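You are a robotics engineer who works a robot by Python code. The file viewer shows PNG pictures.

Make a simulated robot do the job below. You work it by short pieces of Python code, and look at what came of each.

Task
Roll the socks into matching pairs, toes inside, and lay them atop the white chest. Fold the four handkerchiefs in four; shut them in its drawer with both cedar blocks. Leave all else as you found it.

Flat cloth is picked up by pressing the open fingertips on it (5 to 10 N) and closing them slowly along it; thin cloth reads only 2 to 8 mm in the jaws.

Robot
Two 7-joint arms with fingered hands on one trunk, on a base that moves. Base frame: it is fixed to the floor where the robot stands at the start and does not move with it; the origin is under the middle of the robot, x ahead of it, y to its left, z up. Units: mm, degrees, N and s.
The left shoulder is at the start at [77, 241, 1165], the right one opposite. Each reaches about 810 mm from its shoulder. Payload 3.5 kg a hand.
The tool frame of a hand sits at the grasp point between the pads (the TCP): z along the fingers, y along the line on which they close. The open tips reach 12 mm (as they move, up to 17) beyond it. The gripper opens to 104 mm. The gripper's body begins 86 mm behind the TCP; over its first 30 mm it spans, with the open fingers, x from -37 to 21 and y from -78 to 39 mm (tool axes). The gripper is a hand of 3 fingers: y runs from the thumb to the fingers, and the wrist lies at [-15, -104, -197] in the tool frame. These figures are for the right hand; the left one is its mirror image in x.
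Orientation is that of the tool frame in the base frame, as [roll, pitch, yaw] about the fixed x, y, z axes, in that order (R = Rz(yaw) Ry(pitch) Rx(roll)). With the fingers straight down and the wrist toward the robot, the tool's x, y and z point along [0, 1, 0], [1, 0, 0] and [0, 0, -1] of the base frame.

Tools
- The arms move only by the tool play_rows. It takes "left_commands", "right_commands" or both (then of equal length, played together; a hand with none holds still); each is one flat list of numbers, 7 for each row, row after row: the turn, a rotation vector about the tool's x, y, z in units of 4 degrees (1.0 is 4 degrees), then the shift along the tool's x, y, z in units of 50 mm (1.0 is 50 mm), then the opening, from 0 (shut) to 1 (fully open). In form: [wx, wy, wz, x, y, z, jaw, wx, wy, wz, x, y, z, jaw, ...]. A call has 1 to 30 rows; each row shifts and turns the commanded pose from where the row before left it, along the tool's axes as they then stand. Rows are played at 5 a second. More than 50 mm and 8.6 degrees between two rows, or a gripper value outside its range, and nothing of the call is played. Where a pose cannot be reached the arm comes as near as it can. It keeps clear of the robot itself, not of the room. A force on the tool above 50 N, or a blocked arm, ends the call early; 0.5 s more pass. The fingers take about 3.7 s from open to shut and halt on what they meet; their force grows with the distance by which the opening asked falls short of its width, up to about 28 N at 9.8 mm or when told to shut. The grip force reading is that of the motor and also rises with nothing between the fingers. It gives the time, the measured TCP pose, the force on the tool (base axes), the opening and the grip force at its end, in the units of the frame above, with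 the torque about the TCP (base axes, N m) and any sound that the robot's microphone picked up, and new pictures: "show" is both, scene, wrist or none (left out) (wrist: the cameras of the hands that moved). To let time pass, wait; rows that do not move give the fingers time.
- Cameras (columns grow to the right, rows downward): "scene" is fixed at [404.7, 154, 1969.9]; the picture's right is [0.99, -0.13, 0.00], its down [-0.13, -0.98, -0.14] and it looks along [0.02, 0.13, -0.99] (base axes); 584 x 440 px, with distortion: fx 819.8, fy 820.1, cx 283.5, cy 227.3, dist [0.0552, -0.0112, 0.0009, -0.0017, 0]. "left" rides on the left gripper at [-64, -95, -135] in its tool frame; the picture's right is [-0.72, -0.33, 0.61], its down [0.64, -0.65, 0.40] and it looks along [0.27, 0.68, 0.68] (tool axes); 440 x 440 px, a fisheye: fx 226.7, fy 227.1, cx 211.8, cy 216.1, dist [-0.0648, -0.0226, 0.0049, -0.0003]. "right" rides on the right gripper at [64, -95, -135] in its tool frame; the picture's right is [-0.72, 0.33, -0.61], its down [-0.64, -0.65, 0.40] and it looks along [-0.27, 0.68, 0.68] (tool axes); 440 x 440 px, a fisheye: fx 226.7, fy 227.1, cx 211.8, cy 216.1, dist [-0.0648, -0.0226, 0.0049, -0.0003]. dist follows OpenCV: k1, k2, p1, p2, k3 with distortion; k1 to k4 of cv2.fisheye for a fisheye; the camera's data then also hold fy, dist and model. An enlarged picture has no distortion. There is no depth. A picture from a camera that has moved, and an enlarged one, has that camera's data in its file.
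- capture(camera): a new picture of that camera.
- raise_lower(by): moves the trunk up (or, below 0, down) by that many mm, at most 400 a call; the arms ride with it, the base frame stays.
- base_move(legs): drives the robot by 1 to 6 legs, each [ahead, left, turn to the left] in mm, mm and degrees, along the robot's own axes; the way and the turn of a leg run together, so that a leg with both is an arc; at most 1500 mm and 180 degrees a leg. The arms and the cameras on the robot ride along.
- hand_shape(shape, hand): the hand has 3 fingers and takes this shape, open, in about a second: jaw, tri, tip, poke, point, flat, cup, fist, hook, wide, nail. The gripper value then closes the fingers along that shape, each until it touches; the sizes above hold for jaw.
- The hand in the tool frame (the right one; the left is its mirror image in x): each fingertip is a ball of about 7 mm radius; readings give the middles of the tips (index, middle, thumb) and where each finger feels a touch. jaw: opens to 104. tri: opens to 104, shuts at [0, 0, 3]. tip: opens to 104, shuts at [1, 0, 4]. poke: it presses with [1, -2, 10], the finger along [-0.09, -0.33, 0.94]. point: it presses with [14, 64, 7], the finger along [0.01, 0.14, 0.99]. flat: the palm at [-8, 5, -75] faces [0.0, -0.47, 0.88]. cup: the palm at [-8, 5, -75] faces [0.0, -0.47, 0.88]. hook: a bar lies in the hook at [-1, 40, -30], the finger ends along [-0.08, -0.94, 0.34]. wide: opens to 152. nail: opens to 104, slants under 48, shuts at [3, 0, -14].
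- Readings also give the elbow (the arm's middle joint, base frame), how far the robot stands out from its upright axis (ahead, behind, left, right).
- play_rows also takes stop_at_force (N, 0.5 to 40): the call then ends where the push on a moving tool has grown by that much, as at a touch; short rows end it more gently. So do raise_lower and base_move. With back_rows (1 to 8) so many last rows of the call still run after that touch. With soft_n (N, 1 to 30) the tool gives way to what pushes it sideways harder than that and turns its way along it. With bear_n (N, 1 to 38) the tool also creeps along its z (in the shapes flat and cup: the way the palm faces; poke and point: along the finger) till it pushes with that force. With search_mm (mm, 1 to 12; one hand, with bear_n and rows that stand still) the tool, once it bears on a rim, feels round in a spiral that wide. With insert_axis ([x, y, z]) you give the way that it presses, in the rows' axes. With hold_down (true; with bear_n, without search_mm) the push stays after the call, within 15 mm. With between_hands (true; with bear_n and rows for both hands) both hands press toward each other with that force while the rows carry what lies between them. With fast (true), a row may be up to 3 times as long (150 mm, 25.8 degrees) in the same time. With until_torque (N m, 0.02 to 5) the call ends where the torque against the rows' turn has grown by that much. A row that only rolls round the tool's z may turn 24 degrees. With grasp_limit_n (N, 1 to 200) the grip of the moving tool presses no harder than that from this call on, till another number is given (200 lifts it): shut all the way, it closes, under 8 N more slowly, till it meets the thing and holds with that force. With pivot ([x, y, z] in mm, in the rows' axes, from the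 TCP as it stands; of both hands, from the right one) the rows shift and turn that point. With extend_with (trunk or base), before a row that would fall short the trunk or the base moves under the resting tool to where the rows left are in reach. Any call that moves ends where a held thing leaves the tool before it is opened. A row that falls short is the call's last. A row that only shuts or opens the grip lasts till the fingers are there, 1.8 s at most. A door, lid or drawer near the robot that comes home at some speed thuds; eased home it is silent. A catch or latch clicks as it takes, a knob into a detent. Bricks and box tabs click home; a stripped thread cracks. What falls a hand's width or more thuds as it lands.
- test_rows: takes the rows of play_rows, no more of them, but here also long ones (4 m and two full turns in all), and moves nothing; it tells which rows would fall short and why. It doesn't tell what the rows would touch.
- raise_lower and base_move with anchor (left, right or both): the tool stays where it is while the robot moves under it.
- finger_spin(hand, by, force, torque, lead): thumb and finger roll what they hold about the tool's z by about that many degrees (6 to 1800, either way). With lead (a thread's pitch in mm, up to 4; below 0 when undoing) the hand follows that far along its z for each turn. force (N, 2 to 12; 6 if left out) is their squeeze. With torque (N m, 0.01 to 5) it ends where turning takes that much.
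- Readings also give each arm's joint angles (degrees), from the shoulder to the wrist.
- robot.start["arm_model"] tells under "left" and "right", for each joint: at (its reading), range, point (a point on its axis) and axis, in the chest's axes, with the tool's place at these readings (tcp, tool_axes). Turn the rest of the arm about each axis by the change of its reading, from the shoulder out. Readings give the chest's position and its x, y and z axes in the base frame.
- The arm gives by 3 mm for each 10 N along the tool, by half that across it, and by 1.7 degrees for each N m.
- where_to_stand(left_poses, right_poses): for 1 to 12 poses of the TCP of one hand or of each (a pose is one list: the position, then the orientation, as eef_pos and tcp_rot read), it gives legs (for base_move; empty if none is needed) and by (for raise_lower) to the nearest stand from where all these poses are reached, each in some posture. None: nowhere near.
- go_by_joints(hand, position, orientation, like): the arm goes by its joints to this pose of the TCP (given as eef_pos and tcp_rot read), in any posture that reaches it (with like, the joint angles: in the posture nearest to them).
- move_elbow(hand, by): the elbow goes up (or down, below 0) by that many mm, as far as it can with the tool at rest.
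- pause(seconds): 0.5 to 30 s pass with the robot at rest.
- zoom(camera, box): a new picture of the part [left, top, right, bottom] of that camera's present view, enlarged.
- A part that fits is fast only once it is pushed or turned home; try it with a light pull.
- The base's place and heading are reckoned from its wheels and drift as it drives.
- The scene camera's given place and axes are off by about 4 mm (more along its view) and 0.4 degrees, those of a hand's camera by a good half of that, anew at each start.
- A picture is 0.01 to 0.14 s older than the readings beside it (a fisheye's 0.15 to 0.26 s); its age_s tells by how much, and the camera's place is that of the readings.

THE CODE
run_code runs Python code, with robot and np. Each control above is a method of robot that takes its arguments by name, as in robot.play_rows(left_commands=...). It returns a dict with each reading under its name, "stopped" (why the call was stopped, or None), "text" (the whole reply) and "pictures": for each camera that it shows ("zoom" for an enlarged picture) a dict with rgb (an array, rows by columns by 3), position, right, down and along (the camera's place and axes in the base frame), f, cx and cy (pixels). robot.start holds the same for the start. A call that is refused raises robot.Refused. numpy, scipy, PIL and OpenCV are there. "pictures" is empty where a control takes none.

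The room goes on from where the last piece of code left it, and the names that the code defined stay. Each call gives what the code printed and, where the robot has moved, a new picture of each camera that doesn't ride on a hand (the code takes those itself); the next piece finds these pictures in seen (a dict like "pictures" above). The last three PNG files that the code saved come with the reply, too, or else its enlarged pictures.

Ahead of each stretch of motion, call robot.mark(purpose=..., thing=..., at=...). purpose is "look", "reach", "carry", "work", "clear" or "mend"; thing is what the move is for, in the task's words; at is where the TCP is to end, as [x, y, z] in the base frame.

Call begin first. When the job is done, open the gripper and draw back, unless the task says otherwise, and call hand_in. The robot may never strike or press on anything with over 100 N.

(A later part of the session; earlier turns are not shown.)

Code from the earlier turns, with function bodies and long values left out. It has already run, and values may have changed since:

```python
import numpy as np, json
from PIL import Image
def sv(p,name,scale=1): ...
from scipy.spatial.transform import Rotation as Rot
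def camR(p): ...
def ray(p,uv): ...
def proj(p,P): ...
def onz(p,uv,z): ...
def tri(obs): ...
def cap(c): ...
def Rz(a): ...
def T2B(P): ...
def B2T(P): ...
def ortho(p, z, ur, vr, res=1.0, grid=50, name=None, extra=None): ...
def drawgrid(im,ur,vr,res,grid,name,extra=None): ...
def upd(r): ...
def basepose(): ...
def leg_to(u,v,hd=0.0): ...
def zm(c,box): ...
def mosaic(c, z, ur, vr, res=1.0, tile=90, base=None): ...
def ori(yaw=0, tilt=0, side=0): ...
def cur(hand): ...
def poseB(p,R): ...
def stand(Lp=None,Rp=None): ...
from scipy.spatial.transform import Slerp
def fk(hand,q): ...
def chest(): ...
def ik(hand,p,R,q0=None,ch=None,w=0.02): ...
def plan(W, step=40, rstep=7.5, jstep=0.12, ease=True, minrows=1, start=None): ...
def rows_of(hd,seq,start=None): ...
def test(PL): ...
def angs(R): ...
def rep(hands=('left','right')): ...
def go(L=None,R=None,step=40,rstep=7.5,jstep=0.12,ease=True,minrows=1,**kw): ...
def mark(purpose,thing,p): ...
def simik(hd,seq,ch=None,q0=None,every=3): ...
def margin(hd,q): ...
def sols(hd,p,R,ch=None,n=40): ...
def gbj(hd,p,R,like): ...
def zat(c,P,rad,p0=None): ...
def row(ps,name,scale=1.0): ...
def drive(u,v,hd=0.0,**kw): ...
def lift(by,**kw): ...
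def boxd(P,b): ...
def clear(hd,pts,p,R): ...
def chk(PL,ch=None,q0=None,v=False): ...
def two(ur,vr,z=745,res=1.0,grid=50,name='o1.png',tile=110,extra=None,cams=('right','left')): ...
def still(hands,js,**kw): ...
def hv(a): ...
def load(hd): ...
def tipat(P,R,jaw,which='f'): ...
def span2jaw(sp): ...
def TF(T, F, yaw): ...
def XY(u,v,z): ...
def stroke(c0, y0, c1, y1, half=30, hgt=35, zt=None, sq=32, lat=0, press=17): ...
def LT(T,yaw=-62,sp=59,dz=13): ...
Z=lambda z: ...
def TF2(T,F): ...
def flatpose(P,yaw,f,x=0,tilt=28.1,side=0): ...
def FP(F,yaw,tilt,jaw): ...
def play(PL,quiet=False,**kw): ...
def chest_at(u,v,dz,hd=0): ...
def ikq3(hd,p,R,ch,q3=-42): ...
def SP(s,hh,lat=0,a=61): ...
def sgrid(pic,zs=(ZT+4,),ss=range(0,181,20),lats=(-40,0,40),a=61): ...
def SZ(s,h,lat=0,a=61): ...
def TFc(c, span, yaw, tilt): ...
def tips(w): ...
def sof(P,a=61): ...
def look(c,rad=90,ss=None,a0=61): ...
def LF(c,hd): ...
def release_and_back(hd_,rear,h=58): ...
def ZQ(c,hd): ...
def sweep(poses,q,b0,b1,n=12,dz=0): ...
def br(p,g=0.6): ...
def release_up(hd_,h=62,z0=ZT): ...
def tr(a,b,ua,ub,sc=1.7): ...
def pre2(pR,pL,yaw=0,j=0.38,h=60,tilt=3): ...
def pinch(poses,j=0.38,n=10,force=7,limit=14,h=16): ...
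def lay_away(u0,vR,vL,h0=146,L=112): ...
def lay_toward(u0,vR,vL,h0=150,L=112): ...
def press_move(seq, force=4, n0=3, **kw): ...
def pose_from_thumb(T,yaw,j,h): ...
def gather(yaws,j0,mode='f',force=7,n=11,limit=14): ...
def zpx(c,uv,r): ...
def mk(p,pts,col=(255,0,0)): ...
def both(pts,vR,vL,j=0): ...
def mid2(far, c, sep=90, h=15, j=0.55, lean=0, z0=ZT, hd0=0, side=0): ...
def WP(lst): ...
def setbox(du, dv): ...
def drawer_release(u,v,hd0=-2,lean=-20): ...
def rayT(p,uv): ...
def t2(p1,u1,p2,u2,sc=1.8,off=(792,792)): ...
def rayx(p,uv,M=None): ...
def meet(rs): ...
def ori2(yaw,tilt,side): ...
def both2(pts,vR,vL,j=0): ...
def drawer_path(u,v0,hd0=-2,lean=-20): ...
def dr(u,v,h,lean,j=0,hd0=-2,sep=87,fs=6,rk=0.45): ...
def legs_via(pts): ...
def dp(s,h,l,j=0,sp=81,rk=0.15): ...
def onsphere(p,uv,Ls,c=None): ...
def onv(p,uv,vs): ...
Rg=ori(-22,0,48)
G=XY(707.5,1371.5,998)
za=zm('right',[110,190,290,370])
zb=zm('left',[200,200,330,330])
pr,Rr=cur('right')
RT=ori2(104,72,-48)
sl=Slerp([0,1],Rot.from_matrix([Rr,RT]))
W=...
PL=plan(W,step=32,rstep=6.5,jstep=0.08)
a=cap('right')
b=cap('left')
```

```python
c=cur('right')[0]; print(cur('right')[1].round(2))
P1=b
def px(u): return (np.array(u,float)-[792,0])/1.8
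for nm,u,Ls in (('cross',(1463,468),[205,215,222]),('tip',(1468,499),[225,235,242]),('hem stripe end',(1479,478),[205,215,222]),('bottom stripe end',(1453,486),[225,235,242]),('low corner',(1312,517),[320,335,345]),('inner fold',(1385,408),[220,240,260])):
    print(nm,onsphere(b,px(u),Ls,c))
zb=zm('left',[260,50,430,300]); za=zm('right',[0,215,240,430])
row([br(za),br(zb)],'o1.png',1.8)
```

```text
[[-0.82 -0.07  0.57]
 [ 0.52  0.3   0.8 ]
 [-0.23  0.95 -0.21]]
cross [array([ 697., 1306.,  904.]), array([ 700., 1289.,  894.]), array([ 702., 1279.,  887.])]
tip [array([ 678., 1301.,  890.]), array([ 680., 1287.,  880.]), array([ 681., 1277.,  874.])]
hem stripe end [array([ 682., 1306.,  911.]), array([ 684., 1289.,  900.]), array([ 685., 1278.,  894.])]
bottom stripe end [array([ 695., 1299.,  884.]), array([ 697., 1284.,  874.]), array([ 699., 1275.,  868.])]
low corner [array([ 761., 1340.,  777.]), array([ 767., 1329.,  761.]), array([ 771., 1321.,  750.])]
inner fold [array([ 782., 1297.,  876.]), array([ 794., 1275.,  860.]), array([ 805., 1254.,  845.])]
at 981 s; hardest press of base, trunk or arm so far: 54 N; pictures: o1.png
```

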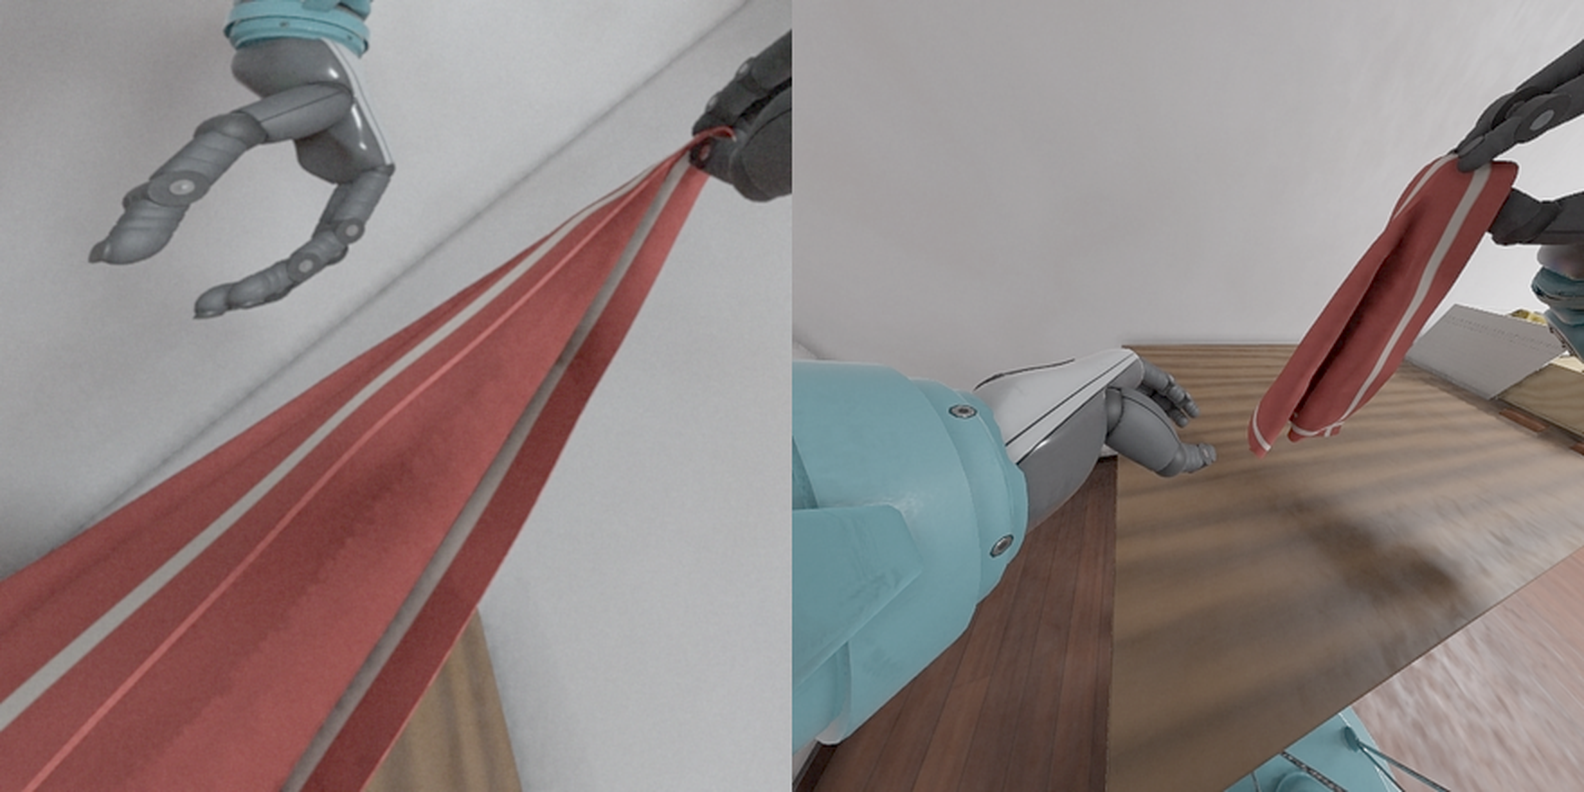

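```python
b=cap('left'); P1=b; c=cur('right')[0]; RT0=cur('right')[1]; c0=c.copy()
Z1=zm('left',[330,200,410,290]); Z2=zm('left',[270,150,400,300])
im=Image.fromarray(br(b)['rgb']).resize((792,792),Image.LANCZOS)
Image.fromarray(np.hstack([np.array(Image.fromarray(br(Z1)['rgb']).resize((792,792),Image.LANCZOS)),np.array(im)])).save('o1.png'); print(Z1['rgb'].shape)
rep(['right','left'])
for dy,ly in ((-45,45),(-60,30),(-30,60),(-75,15)):
    Rr=Rz(np.radians(dy))@RT0; cr=XY(790,1315,1095)
    G=cr+Rz(np.radians(dy))@(XY(700,1289,894)-c)
    Rl=ori(ly,0,-48)
    PL=plan({'right':[(cr,Rr,0),(cr,Rr,0)],'left':[(G-70*Rl[:,2]*np.array([1,1,0.3]),Rl,0.3),(G,Rl,0.3)]})
    print(dy,ly,G.round(0)); chk(PL)
```

```text
(440, 440, 3)
right p [ 770.3 1315.  1095.3] yaw/tilt/side [ 57.5  77.8 -13.2] F [-0.8 -4.3 -0.4] w 4.5 grip 14.0 tips [[5.1, 9.2, 2.7], [-10.9, 6.5, 2.0], [1.0, -5.1, 1.4]] q [33.3, 20.3, -26.0, 111.5, -64.7, 28.2, 97.9] elb [461. 997. 914.]
left p [ 749.7 1480.8  910.5] yaw/tilt/side [  0.1   0.2 -47.7] F [-0.8  1.1 -0.8] w 31.1 grip 0.0 tips [[-5.8, 21.1, 4.4], [10.7, 22.6, 3.7], [-0.2, -22.6, 2.7]] q [84.7, 72.6, -102.8, 125.2, 26.8, -20.0, 111.9] elb [ 493. 1850. 1130.]
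t 978.4 stopped None []
-45 45 [ 722. 1346.  894.]
right rows 9 ikerr 0.0 jmargin 19 clear ('fore-table', 115, 0) q [ 46.  23. -63. 125. -55. -52.  63.] elb [501. 992. 943.]
left rows 9 ikerr 23.2 jmargin 2 clear ('fore-table', 156, 8) q [  51.   23.  -81.  129.  -13. -107.  142.] elb [ 563. 1655.  953.]
-60 30 [ 732. 1363.  894.]
right rows 11 ikerr 0.0 jmargin 19 clear ('fore-table', 115, 0) q [ 43.  12. -65. 120. -64. -66.  53.] elb [ 503. 1051.  925.]
left rows 11 ikerr 8.1 jmargin 2 clear ('hand-table', 171, 10) q [ 67.  38. -94. 133.  -2. -86. 149.] elb [ 589. 1725. 1029.]
-30 60 [ 716. 1328.  894.]
right rows 11 ikerr 0.0 jmargin 20 clear ('fore-table', 115, 0) q [ 49.  33. -62. 124. -53. -35.  79.] elb [499. 944. 971.]
left rows 11 ikerr 27.8 jmargin 2 clear ('fore-table', 77, 8) q [  24.   -0.  -61.  118.  -46. -107.  121.] elb [ 451. 1547.  878.]
-75 15 [ 747. 1376.  894.]
right rows 14 ikerr 0.0 jmargin 18 clear ('fore-table', 115, 0) q [ 43.   1. -66. 111. -75. -78.  48.] elb [ 506. 1109.  922.]
left rows 14 ikerr 0.0 jmargin 8 clear ('hand-table', 171, 13) q [ 71.  49. -93. 130.   4. -59. 139.] elb [ 567. 1774. 1059.]
at 983 s; hardest press of base, trunk or arm so far: 54 N; pictures: o1.png
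```

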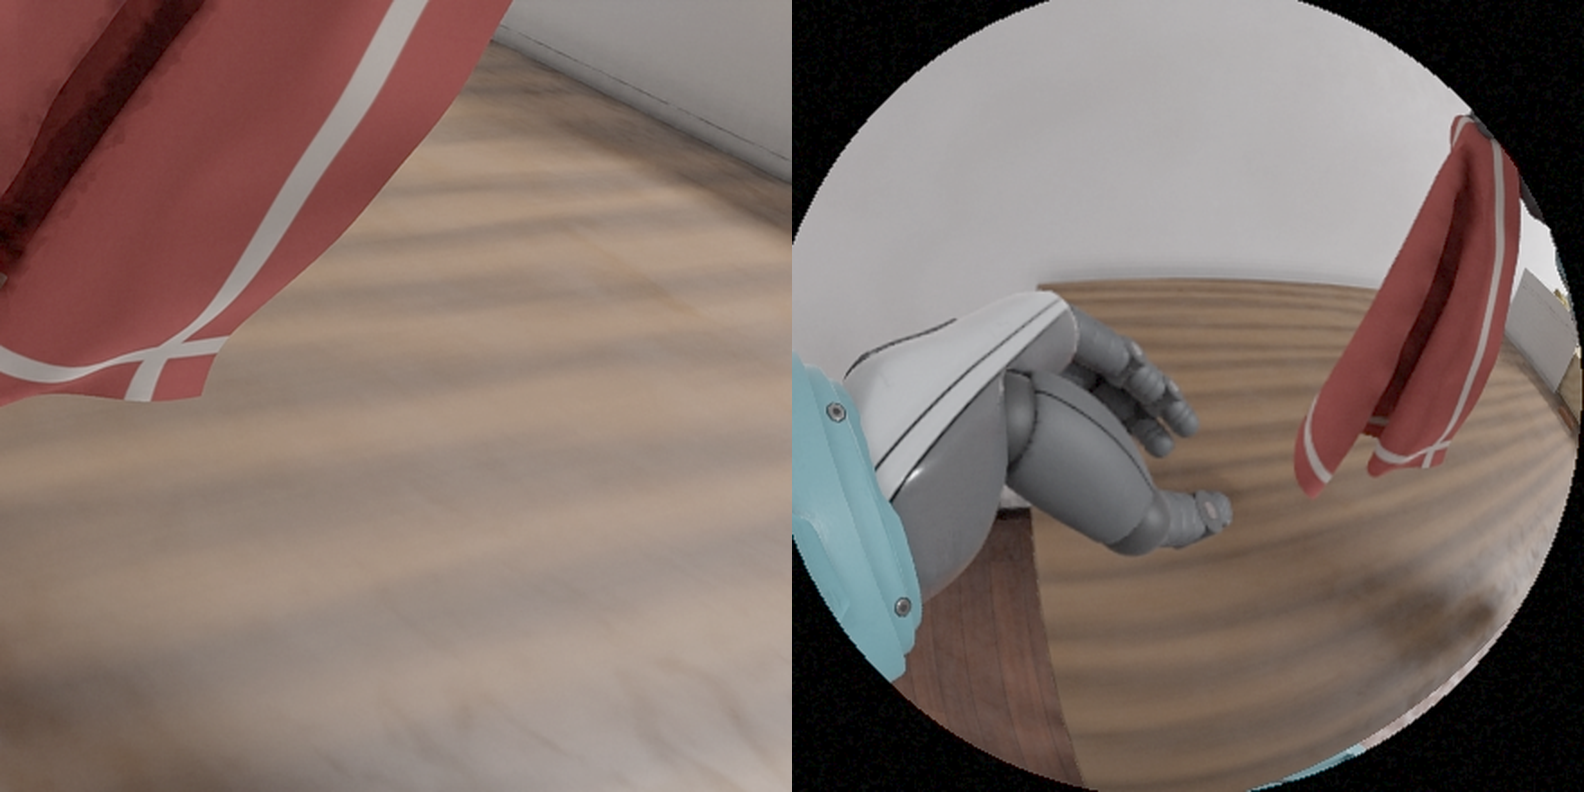

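```python
b=cap('left'); P1=b; a=cap('right')
for nm,u,Ls in (('cross',(1433,453),[205,215,222]),('tip',(1442,464),[225,235,242]),('hem stripe end',(1448,445),[205,215,222]),('flap fold',(1375,455),[215,225,235]),('low corner',(1312,497),[320,335,345])):
    print(nm,onsphere(b,px(u),Ls,c))
zb=zm('left',[270,160,390,280]); za=zm('right',[10,230,220,420])
row([br(za),br(zb)],'o1.png',1.8)
row([br(a),br(b)],'o2.png',1.8)
```

```text
cross [array([ 720., 1314.,  897.]), array([ 725., 1298.,  886.]), array([ 728., 1288.,  879.])]
tip [array([ 717., 1287.,  879.]), array([ 720., 1274.,  870.]), array([ 722., 1265.,  864.])]
hem stripe end [array([ 720., 1293.,  898.]), array([ 724., 1279.,  889.]), array([ 727., 1269.,  883.])]
flap fold [array([ 741., 1351.,  885.]), array([ 748., 1337.,  872.]), array([ 754., 1324.,  861.])]
low corner [array([ 780., 1329.,  776.]), array([ 787., 1318.,  761.]), array([ 792., 1310.,  751.])]
at 985 s; hardest press of base, trunk or arm so far: 54 N; pictures: o1.png, o2.png
```

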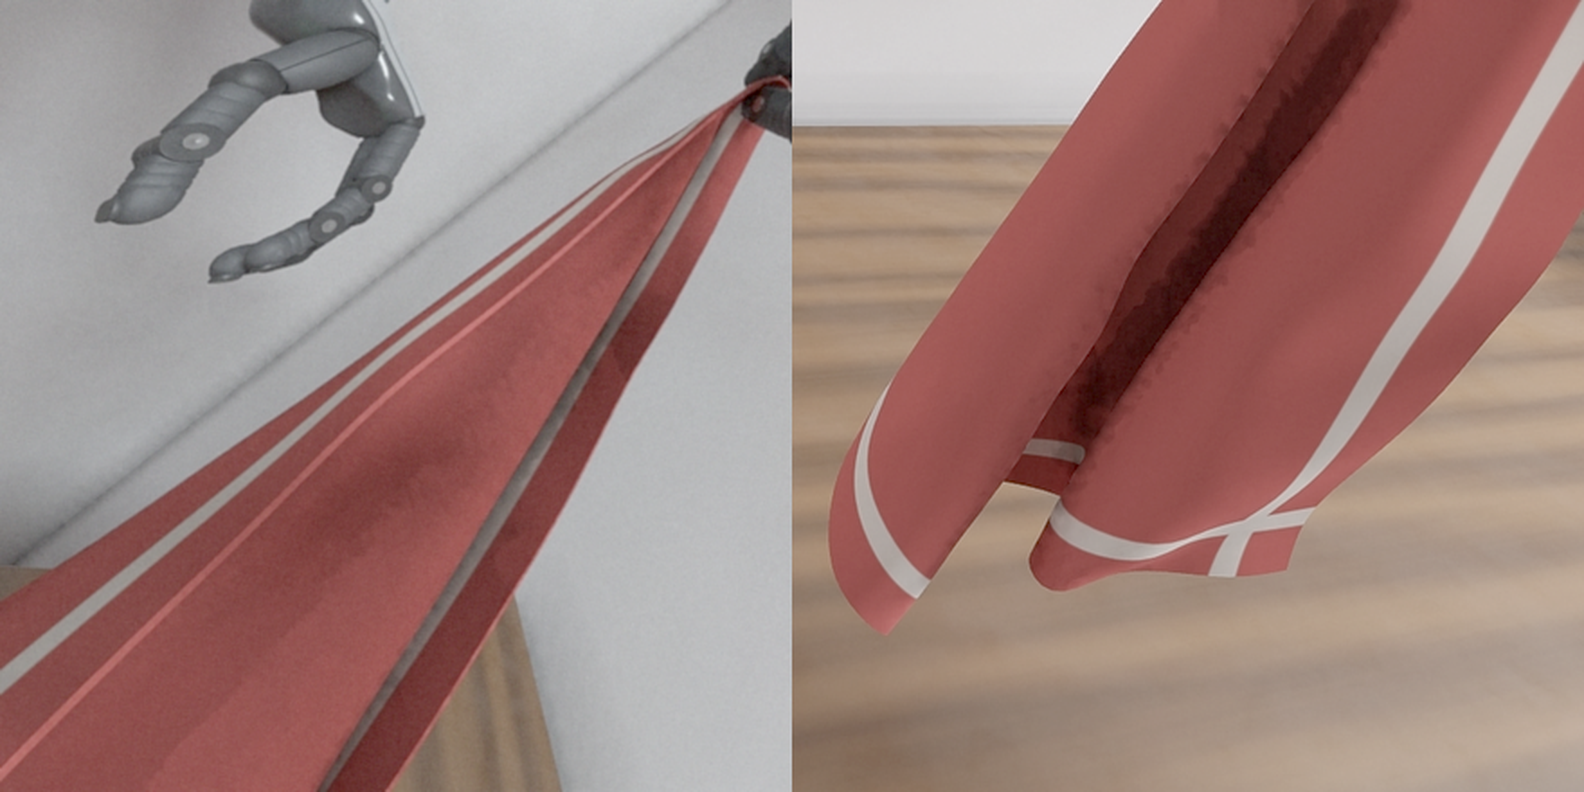

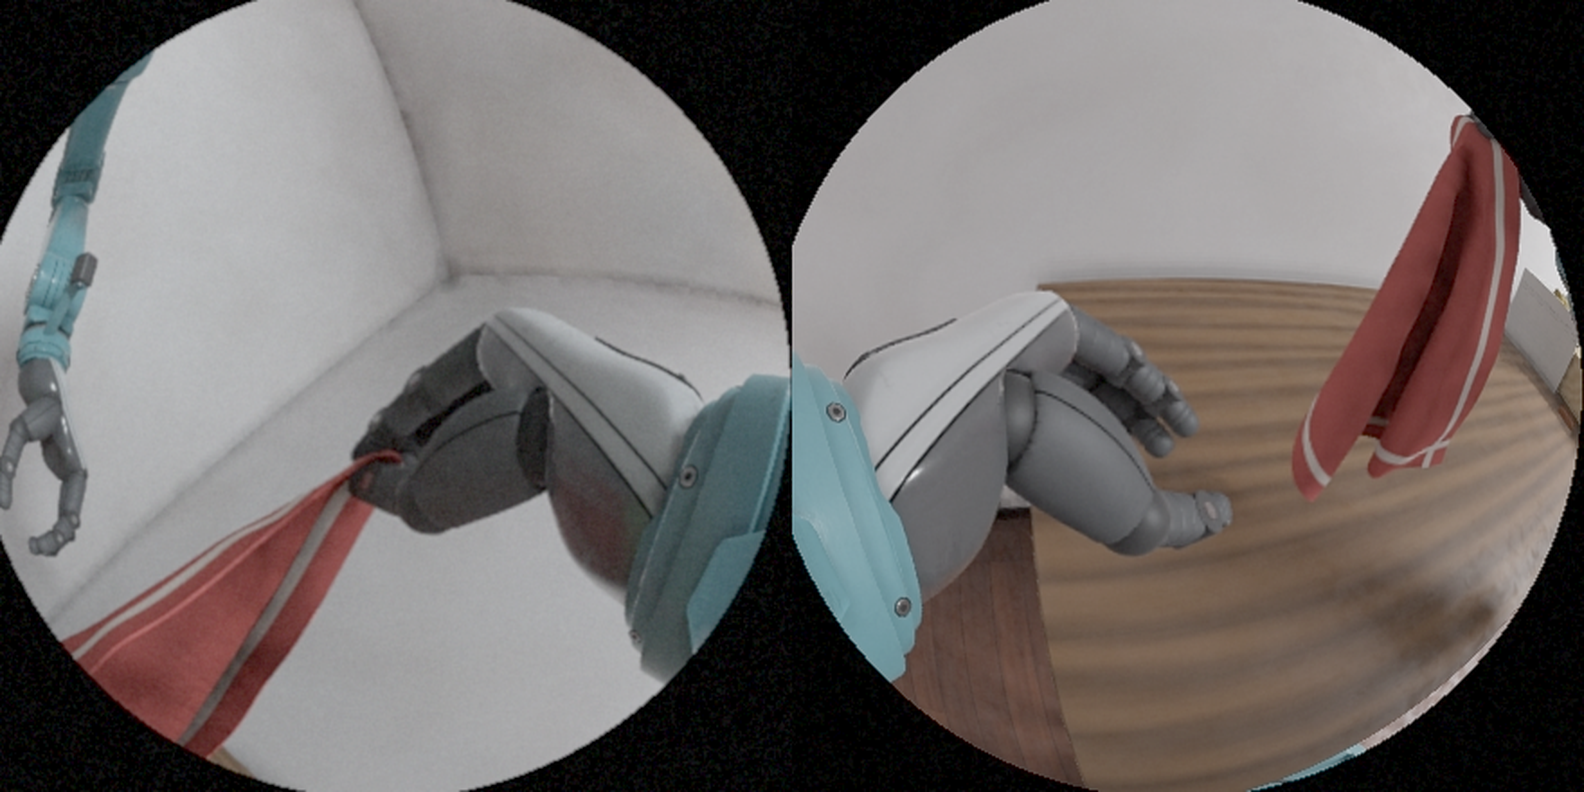

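```python
for y,t,s_ in ((-20,20,0),(-35,20,0),(-50,20,0),(-65,20,0),(-35,40,0),(-50,40,0),(-65,40,0),(-50,55,0),(-50,20,20)):
    for cr in (XY(790,1260,1095),):
        PL=plan({'right':[(cr,ori2(y,t,s_),0)]}); print(y,t,s_,end=' '); chk(PL)
for ly in (0,15,25,35):
    for G in (XY(745,1310,890),XY(780,1400,890)):
        Rl=ori(ly,0,-48); PL=plan({'left':[(G,Rl,0.3)]}); print(ly,G,end=' '); chk(PL)
```

```text
-20 20 0 right rows 16 ikerr 165.0 jmargin 2 clear ('fore-table', 87, 4) q [  39.  -15.    4.  130. -162.   95.  170.] elb [ 502. 1163.  927.]
-35 20 0 right rows 18 ikerr 28.0 jmargin 2 clear ('fore-table', 122, 0) q [  53.  -21.  -35.  108.  -50. -113.   33.] elb [ 543. 1208.  983.]
-50 20 0 right rows 20 ikerr 52.3 jmargin 2 clear ('fore-table', 120, 0) q [  53.  -21.  -37.  103.  -58. -113.   42.] elb [ 541. 1209.  982.]
-65 20 0 right rows 21 ikerr 80.6 jmargin 2 clear ('fore-table', 119, 0) q [  52.  -21.  -38.   98.  -65. -113.   50.] elb [ 539. 1209.  979.]
-35 40 0 right rows 16 ikerr 0.0 jmargin 2 clear ('fore-table', 120, 0) q [  54.  -15.  -49.  107.  -58. -113.   40.] elb [ 546. 1185.  976.]
-50 40 0 right rows 18 ikerr 15.3 jmargin 2 clear ('fore-table', 118, 0) q [  53.  -21.  -47.   96.  -71. -113.   44.] elb [ 538. 1212.  981.]
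-65 40 0 right rows 20 ikerr 49.6 jmargin 2 clear ('fore-table', 117, 0) q [  52.  -21.  -46.   91.  -78. -113.   49.] elb [ 536. 1212.  979.]
-50 55 0 right rows 18 ikerr 0.0 jmargin 2 clear ('fore-table', 116, 0) q [  54.  -18.  -56.   91.  -77. -113.   49.] elb [ 542. 1200.  977.]
-50 20 20 right rows 18 ikerr 14.2 jmargin 2 clear ('fore-table', 118, 0) q [  50.  -21.  -36.  112.  -51. -113.   51.] elb [ 534. 1209.  973.]
0 [ 745. 1310.  890.] left rows 5 ikerr 0.0 jmargin 18 clear ('hand-table', 167, 4) q [ 74.  41. -94. 120.  12. -46. 128.] elb [ 596. 1739. 1059.]
0 [ 780. 1400.  890.] left rows 3 ikerr 0.0 jmargin 21 clear ('hand-table', 167, 2) q [ 78.  55. -96. 117.  19. -29. 120.] elb [ 559. 1797. 1093.]
15 [ 745. 1310.  890.] left rows 5 ikerr 0.0 jmargin 15 clear ('hand-table', 167, 4) q [ 69.  35. -92. 124.   4. -68. 139.] elb [ 599. 1713. 1034.]
15 [ 780. 1400.  890.] left rows 3 ikerr 0.0 jmargin 18 clear ('hand-table', 167, 2) q [ 72.  52. -92. 124.   7. -51. 136.] elb [ 560. 1786. 1069.]
25 [ 745. 1310.  890.] left rows 5 ikerr 0.0 jmargin 13 clear ('hand-table', 167, 4) q [ 67.  30. -91. 125.   0. -82. 144.] elb [ 603. 1687. 1018.]
25 [ 780. 1400.  890.] left rows 4 ikerr 0.0 jmargin 15 clear ('hand-table', 167, 3) q [ 69.  48. -91. 127.   3. -66. 143.] elb [ 569. 1770. 1055.]
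35 [ 745. 1310.  890.] left rows 6 ikerr 0.0 jmargin 12 clear ('hand-table', 167, 5) q [ 65.  23. -91. 123.  -2. -95. 149.] elb [ 605. 1656. 1003.]
35 [ 780. 1400.  890.] left rows 6 ikerr 0.0 jmargin 13 clear ('hand-table', 167, 5) q [ 67.  42. -90. 127.   1. -80. 148.] elb [ 580. 1746. 1038.]
at 985 s; hardest press of base, trunk or arm so far: 54 N; pictures: none, as the robot has not moved
```

```python
Rm=ori(0,0,48)
for y,t,s_,cr in ((-30,15,0,XY(790,1260,1095)),(-30,15,20,XY(790,1260,1095)),(-40,10,20,XY(790,1230,1095)),(-40,10,40,XY(790,1230,1095)),(-25,0,10,XY(780,1280,1095)),(-45,0,10,XY(790,1200,1095))):
    W={'right':[(XY(775,1300,1095),ori(5,0,48),0),(XY(785,1275,1095),ori(-5,0,max(s_,20)),0),(cr,ori2(y,t,s_),0)]}
    PL=plan(W); print(y,t,s_,cr,end=' '); chk(PL); print(test(PL).split('\n')[0][:200])
```

```text
-30 15 0 [ 790. 1260. 1095.] right rows 25 ikerr 0.0 jmargin 16 clear ('fore-table', 124, 0) q [ 154.   -3. -130.  104.   92.  -69.  119.] elb [ 517. 1122. 1401.]
every row is in reach
-30 15 20 [ 790. 1260. 1095.] right rows 24 ikerr 0.0 jmargin 18 clear ('fore-table', 124, 0) q [ 152.   11. -129.  119.   69.  -62.  142.] elb [ 519. 1052. 1395.]
every row is in reach
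-40 10 20 [ 790. 1230. 1095.] right rows 25 ikerr 0.0 jmargin 16 clear ('fore-table', 124, 0) q [ 154.   11. -131.  116.   79.  -63.  142.] elb [ 511. 1050. 1401.]
every row is in reach
-40 10 40 [ 790. 1230. 1095.] right rows 22 ikerr 0.0 jmargin 15 clear ('fore-table', 124, 0) q [ 137.   30. -119.  129.   48.  -74.  157.] elb [ 541.  955. 1323.]
every row is in reach
-25 0 10 [ 780. 1280. 1095.] right rows 23 ikerr 0.0 jmargin 19 clear ('fore-table', 124, 0) q [ 151.    9. -127.  104.   97.  -58.  111.] elb [ 523. 1064. 1394.]
every row is in reach
-45 0 10 [ 790. 1200. 1095.] right rows 26 ikerr 0.0 jmargin 14 clear ('fore-table', 124, 0) q [ 154.   12. -133.  105.  100.  -65.  121.] elb [ 513. 1045. 1398.]
every row is in reach
at 985 s; hardest press of base, trunk or arm so far: 54 N; pictures: scene
```

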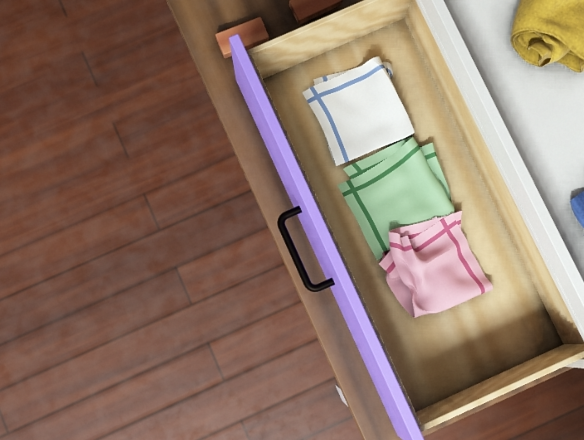

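```python
pl,Rl=cur('left')
W={'right':[(XY(775,1300,1095),ori(8,5,48),0),(XY(782,1282,1095),ori(-10,10,22),0),(XY(785,1270,1095),ori2(-35,15,0),0)],
   'left':[(XY(745,1465,908),ori(6,0,-48),0.3),(XY(735,1435,903),ori(14,0,-48),0.3),(XY(728,1410,900),ori(20,0,-48),0.3)]}
PL=plan(W,step=30,rstep=6.5); chk(PL); print(test(PL).split('\n')[0])
mark('mend','red handkerchief',XY(728,1410,900))
play(PL)
```

```text
right rows 29 ikerr 0.0 jmargin 19 clear ('fore-table', 122, 0) q [ 144.   -0. -120.  100.   87.  -85.  121.] elb [ 550. 1109. 1370.]
left rows 29 ikerr 0.0 jmargin 7 clear ('hand-table', 177, 26) q [ 68.  55. -92. 137.   0. -65. 142.] elb [ 545. 1797. 1062.]
every row is in reach
right p [ 784.8 1270.5 1094.7] yaw/tilt/side [-34.9  15.   -0.1] F [0.3 0.5 0.7] w 4.5 grip 15.0 tips [[5.1, 9.2, 2.7], [-10.9, 6.5, 2.0], [0.0, -4.7, 0.6]] q [141.3, 1.4, -116.4, 99.8, 84.0, -88.5, 121.0] elb [ 560. 1101. 1359.]
left p [ 728.  1409.5  900.4] yaw/tilt/side [ 20.1  -0.6 -48.2] F [-1.3  1.4 -0.7] w 31.1 grip 0.0 tips [[-5.8, 21.1, 4.4], [10.7, 22.6, 3.7], [-0.2, -22.6, 2.7]] q [69.4, 55.0, -93.9, 137.1, 0.6, -64.4, 142.7] elb [ 546. 1797. 1066.]
t 990.9 stopped None []
at 991 s; hardest press of base, trunk or arm so far: 54 N; pictures: scene
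```

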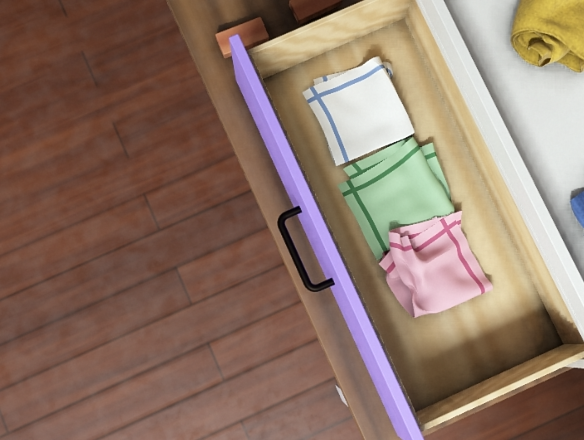

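```python
a=cap('right'); b=cap('left')
row([br(a),br(b)],'o1.png',1.8)
```

```text
at 992 s; hardest press of base, trunk or arm so far: 54 N; pictures: o1.png
```

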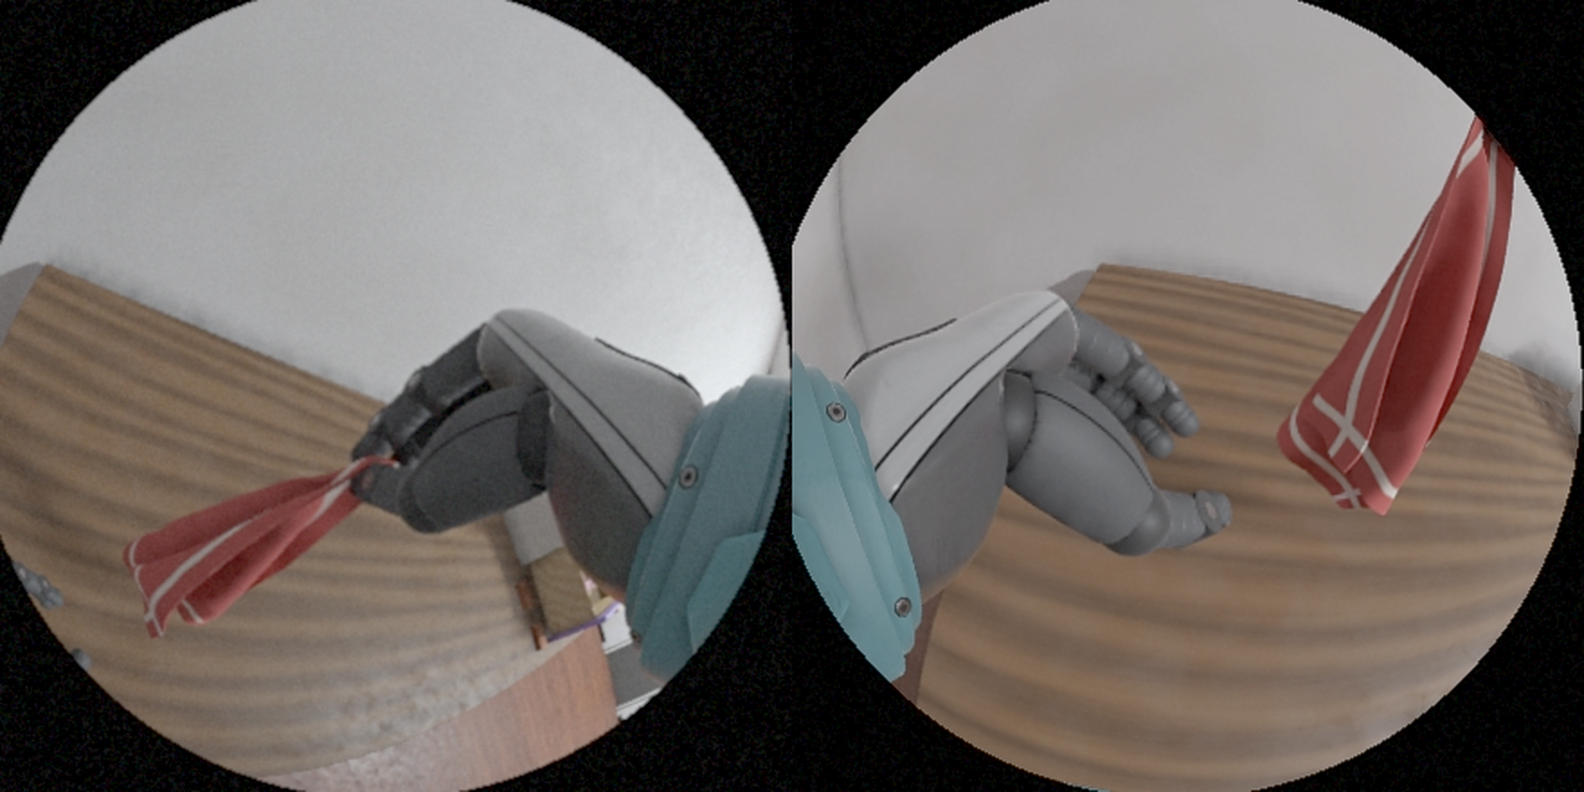

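```python
za=zm('right',[50,280,140,370]); zb=zm('left',[260,200,360,300])
row([br(za),br(zb)],'o1.png',1.8)
```

```text
at 994 s; hardest press of base, trunk or arm so far: 54 N; pictures: o1.png
```

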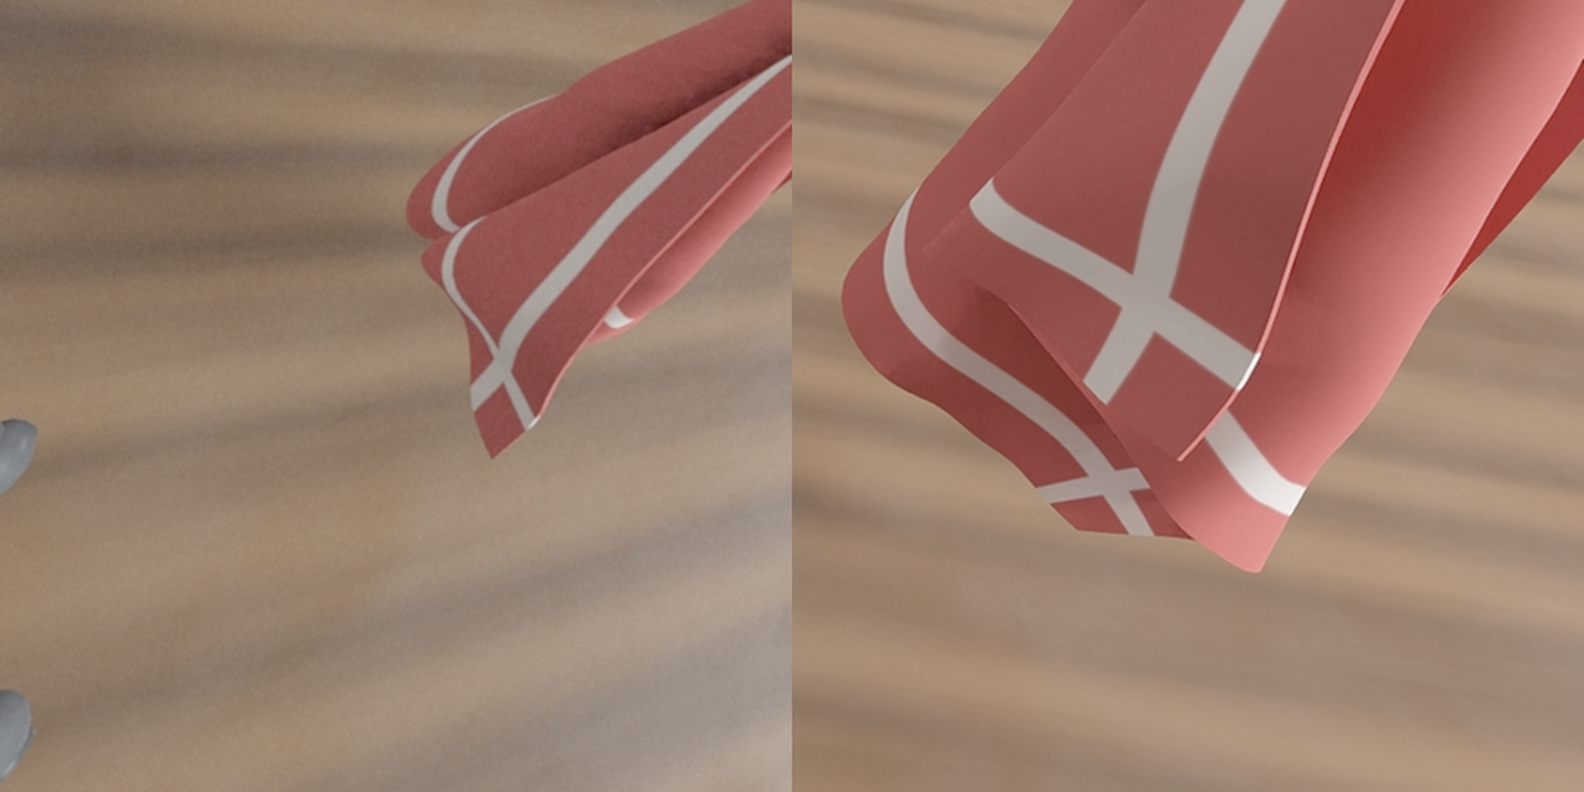

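```python
for nm,u1,u2 in (('cross',(502,368),(1148,305)),('tip',(491,460),(1180,461)),('hem end',(533,424),(1248,372)),('bottom end',(473,398),(1097,392)),('fold',(455,240),(982,195)),('2nd pleat',(620,320),(1295,500))):
    print(nm,tr(za,zb,u1,u2,1.8))
```

```text
cross (array([ 741., 1321.,  915.]), array([1.6, 1.6]))
tip (array([ 722., 1319.,  903.]), array([1.3, 1.3]))
hem end (array([ 726., 1314.,  918.]), array([1.6, 1.6]))
bottom end (array([ 737., 1323.,  898.]), array([1.6, 1.6]))
fold (array([ 777., 1333.,  902.]), array([1.3, 1.3]))
2nd pleat (array([ 748., 1269.,  862.]), array([2.5, 2.5]))
at 994 s; hardest press of base, trunk or arm so far: 54 N; pictures: none, as the robot has not moved
```

```python
c=cur('right')[0]; Rr0=cur('right')[1]; X0=XY(741,1321,915)
for y,cr in ((-55,XY(800,1260,1095)),(-65,XY(800,1250,1095)),(-75,XY(800,1230,1095)),(-65,XY(810,1280,1095)),(-85,XY(790,1220,1095))):
    PL=plan({'right':[(cr,ori2(y,10,0),0)]}); G=cr+Rz(np.radians(y+35))@(X0-c); print('R',y,cr,'G',G.round(0),end=' '); chk(PL)
for G in (XY(790,1320,915),):
  for ly in (35,45,55,65):
    for sd in (-35,-48,-62):
        Rl=ori(ly,0,sd); PL=plan({'left':[(G,Rl,0.3)]}); print(ly,sd,end=' '); chk(PL)
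```

```text
R -55 [ 800. 1260. 1095.] G [ 776. 1322.  915.] right rows 4 ikerr 0.0 jmargin 17 clear ('hand-wall', 364, 3) q [ 137.   -4. -117.   82.   94.  -98.  124.] elb [ 574. 1128. 1338.]
R -65 [ 800. 1250. 1095.] G [ 787. 1316.  915.] right rows 5 ikerr 0.0 jmargin 12 clear ('cam-wall', 351, 4) q [ 135.   -6. -119.   75.   98. -103.  127.] elb [ 578. 1139. 1330.]
R -75 [ 800. 1230. 1095.] G [ 799. 1297.  915.] right rows 7 ikerr 0.0 jmargin 8 clear ('cam-wall', 328, 6) q [ 134.   -7. -121.   70.  101. -107.  131.] elb [ 583. 1140. 1323.]
R -65 [ 810. 1280. 1095.] G [ 797. 1346.  915.] right rows 5 ikerr 0.0 jmargin 11 clear ('cam-wall', 341, 4) q [ 133.  -12. -118.   65.   97. -104.  124.] elb [ 581. 1171. 1315.]
R -85 [ 790. 1220. 1095.] G [ 801. 1286.  915.] right rows 8 ikerr 0.0 jmargin 3 clear ('cam-wall', 316, 7) q [ 133.   -7. -122.   67.  105. -112.  137.] elb [ 585. 1144. 1317.]
35 -35 left rows 4 ikerr 0.0 jmargin 9 clear ('hand-table', 184, 0) q [ 78.  21. -88. 115.  21. -95. 140.] elb [ 639. 1643. 1063.]
35 -48 left rows 4 ikerr 0.0 jmargin 9 clear ('hand-table', 180, 0) q [ 72.  26. -88. 119.   6. -89. 147.] elb [ 620. 1668. 1035.]
35 -62 left rows 4 ikerr 0.0 jmargin 9 clear ('hand-table', 172, 3) q [ 63.  30. -88. 120. -12. -80. 157.] elb [ 594. 1688. 1005.]
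45 -35 left rows 5 ikerr 0.0 jmargin 8 clear ('hand-table', 182, 0) q [  76.   16.  -86.  111.   19. -106.  145.] elb [ 639. 1614. 1051.]
45 -48 left rows 4 ikerr 0.0 jmargin 9 clear ('hand-table', 180, 0) q [  70.   20.  -87.  116.    4. -101.  152.] elb [ 622. 1636. 1022.]
45 -62 left rows 5 ikerr 0.0 jmargin 9 clear ('hand-table', 172, 4) q [ 62.  23. -88. 117. -15. -93. 159.] elb [ 597. 1654.  991.]
55 -35 left rows 6 ikerr 0.0 jmargin 2 clear ('hand-table', 181, 0) q [  77.   10.  -87.  106.   22. -113.  153.] elb [ 643. 1586. 1054.]
55 -48 left rows 6 ikerr 0.0 jmargin 4 clear ('hand-table', 179, 0) q [  68.   13.  -86.  112.    2. -111.  155.] elb [ 621. 1602. 1012.]
55 -62 left rows 6 ikerr 0.0 jmargin 8 clear ('hand-table', 172, 5) q [  61.   16.  -87.  113.  -16. -105.  161.] elb [ 598. 1617.  981.]
65 -35 left rows 8 ikerr 3.4 jmargin 2 clear ('hand-table', 180, 0) q [  88.    5.  -97.  100.   37. -113.  170.] elb [ 656. 1557. 1102.]
65 -48 left rows 7 ikerr 0.0 jmargin 2 clear ('fore-table', 128, 6) q [  45.    1.  -63.  105.  -28. -113.  133.] elb [ 546. 1543.  928.]
65 -62 left rows 8 ikerr 0.0 jmargin 2 clear ('fore-table', 160, 7) q [  56.    9.  -83.  106.  -22. -113.  160.] elb [ 586. 1580.  962.]
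at 994 s; hardest press of base, trunk or arm so far: 54 N; pictures: none, as the robot has not moved
```

```python
W={'right':[(XY(800,1255,1095),ori2(-70,12,0),0)],'left':[(XY(738,1365,918),ori(43,0,-50),0.36)]}
PL=plan(W,step=20,rstep=5); chk(PL); print(test(PL).split('\n')[0])
mark('mend','red handkerchief',XY(738,1365,918))
play(PL)
```

```text
right rows 9 ikerr 0.0 jmargin 9 clear ('cam-wall', 341, 8) q [ 134.  -10. -120.   70.   99. -106.  129.] elb [ 580. 1159. 1321.]
left rows 9 ikerr 0.0 jmargin 7 clear ('hand-table', 178, 0) q [  65.   30.  -89.  133.   -3. -104.  153.] elb [ 599. 1686. 1012.]
every row is in reach
right p [ 799.9 1255.8 1095.1] yaw/tilt/side [-70.1  11.9   0.2] F [0.9 1.2 0.4] w 4.5 grip 14.1 tips [[5.1, 9.2, 2.7], [-10.9, 6.5, 2.0], [0.0, -4.7, 0.6]] q [126.3, -6.8, -108.4, 69.5, 87.1, -115.2, 129.7] elb [ 598. 1142. 1293.]
left p [ 738.1 1365.7  917.4] yaw/tilt/side [ 43.    0.3 -49.8] F [-1.2  1.8 -0.7] w 37.4 grip 0.1 tips [[-5.8, 26.1, 3.8], [10.5, 25.3, 4.2], [0.3, -25.9, 2.9]] q [62.2, 29.4, -86.6, 132.4, -4.6, -104.3, 149.9] elb [ 592. 1686. 1001.]
t 996.8 stopped None []
at 997 s; hardest press of base, trunk or arm so far: 54 N; pictures: scene
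```

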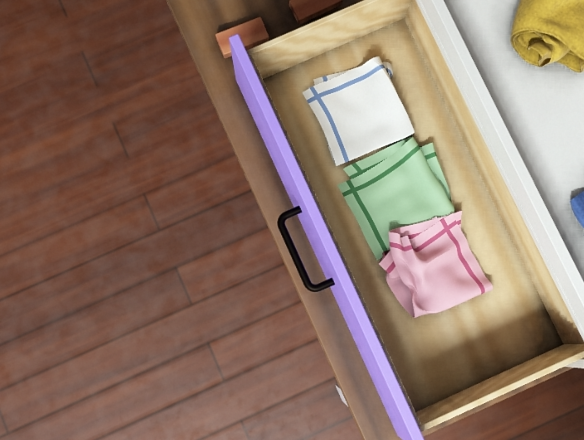

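```python
a=cap('right'); b=cap('left')
row([br(a),br(b)],'o2.png',1.8)
za=zm('right',[50,280,140,370]); zb=zm('left',[215,165,335,285])
row([br(za),br(zb)],'o1.png',1.8)
```

```text
at 998 s; hardest press of base, trunk or arm so far: 54 N; pictures: o2.png, o1.png
```

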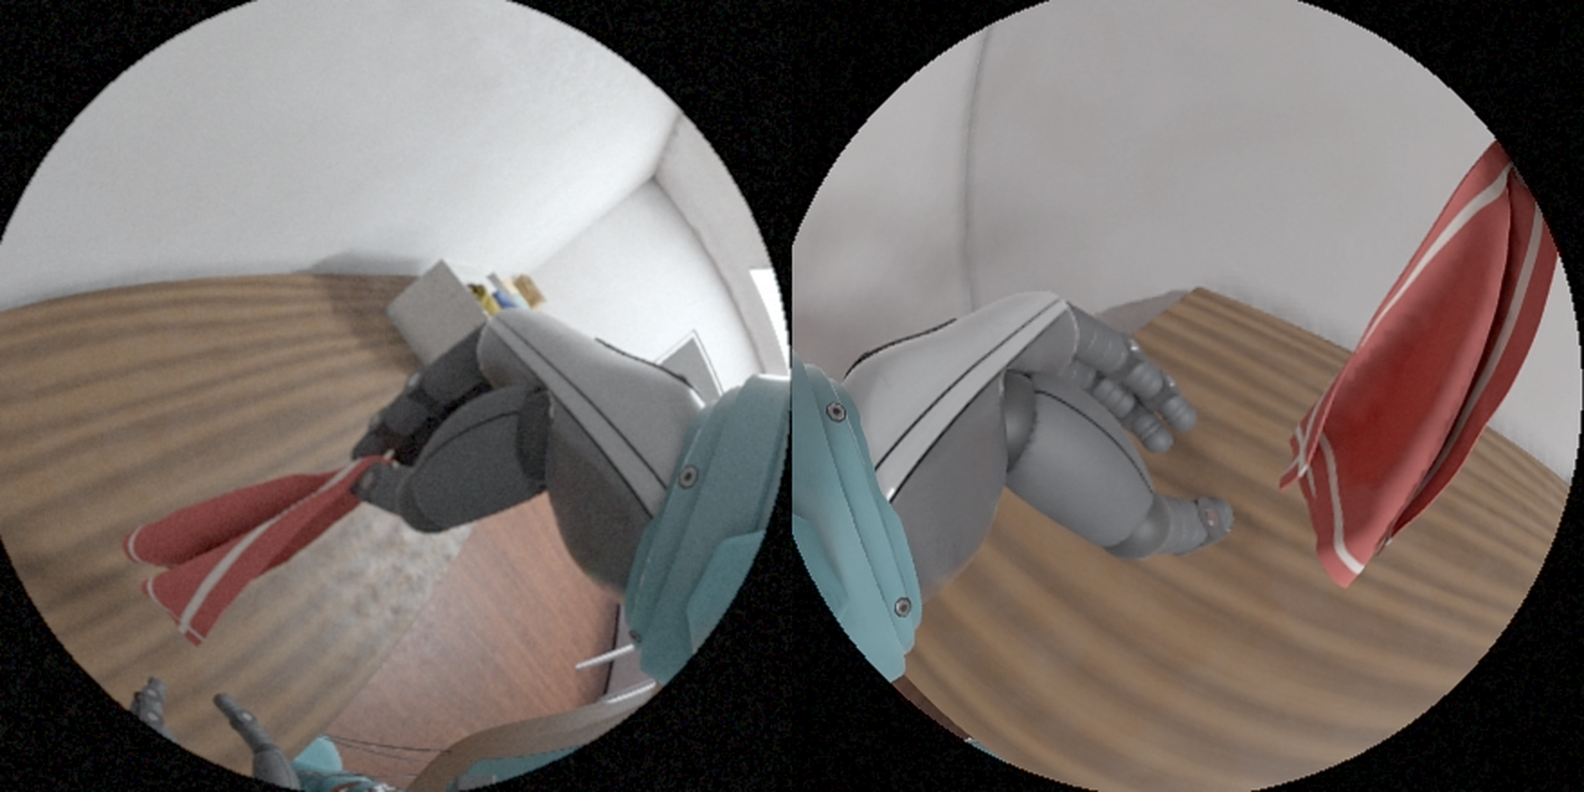

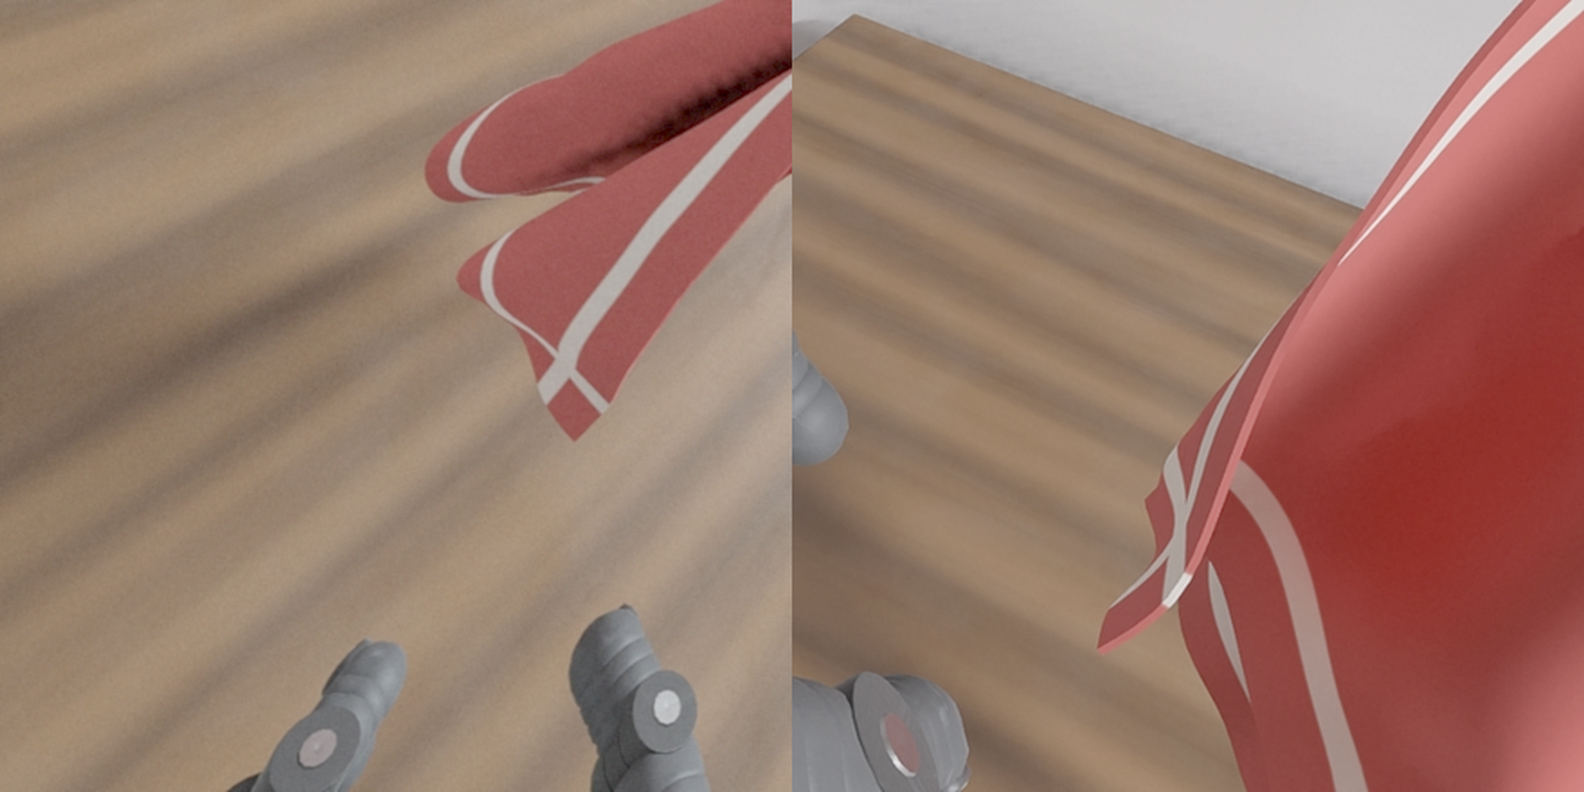

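```python
for nm,u1,u2 in (('cross',(565,366),(1178,535)),('tip',(575,441),(1100,650)),('hem end',(606,407),(1178,592)),('bottom end',(544,393),(1112,608)),('fold',(495,245),(1170,455))):
    print(nm,tr(za,zb,u1,u2,1.8))
```

```text
cross (array([ 777., 1319.,  916.]), array([0.3, 0.3]))
tip (array([ 758., 1324.,  905.]), array([0.3, 0.3]))
hem end (array([ 761., 1318.,  920.]), array([0.4, 0.4]))
bottom end (array([ 773., 1323.,  899.]), array([0.3, 0.3]))
fold (array([ 816., 1316.,  899.]), array([4.2, 4.2]))
at 998 s; hardest press of base, trunk or arm so far: 54 N; pictures: none, as the robot has not moved
```

```python
Rg=ori(48,0,-50); G=XY(782,1319,921)
PL=plan({'left':[(XY(752,1338,920),ori(46,0,-50),0.36),(XY(768,1321,921),Rg,0.34),(G,Rg,0.3)]},step=16,rstep=5); chk(PL); print(test(PL).split('\n')[0])
mark('mend','red handkerchief',G)
play(PL)
za=zm('right',[50,280,140,370]); zb=zm('left',[150,180,300,330])
row([br(za),br(zb)],'o1.png',1.8)
p,R=cur('left')
for nm,t in (('idx',[-6,0,4]),('mid',[11,0,4]),('thumb',[0,0,3])):
    X=p+R@np.array(t); print(nm,X.round(0),(proj(za,T2B(X))[0]*1.8).round(0),(proj(zb,T2B(X))[0]*1.8+[792,0]).round(0))
```

```text
left rows 5 ikerr 0.0 jmargin 7 clear ('hand-table', 193, 0) q [  64.   18.  -83.  117.   -2. -105.  150.] elb [ 610. 1626. 1001.]
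every row is in reach
left p [ 781.2 1318.9  920.5] yaw/tilt/side [ 48.   0. -50.] F [-1.5  1.9 -0.3] w 32.5 grip 0.2 tips [[-6.6, 21.4, 4.8], [10.3, 23.4, 3.6], [0.0, -23.8, 3.7]] q [61.2, 17.2, -80.2, 117.4, -5.0, -104.9, 146.4] elb [ 602. 1624.  987.]
t 999.7 stopped None []
idx [ 786. 1314.  923.] [571. 318.] [1183.  359.]
mid [ 778. 1322.  910.] [548. 371.] [1113.  415.]
thumb [ 783. 1317.  919.] [563. 339.] [1155.  377.]
at 1000 s; hardest press of base, trunk or arm so far: 54 N; pictures: scene, o1.png
```

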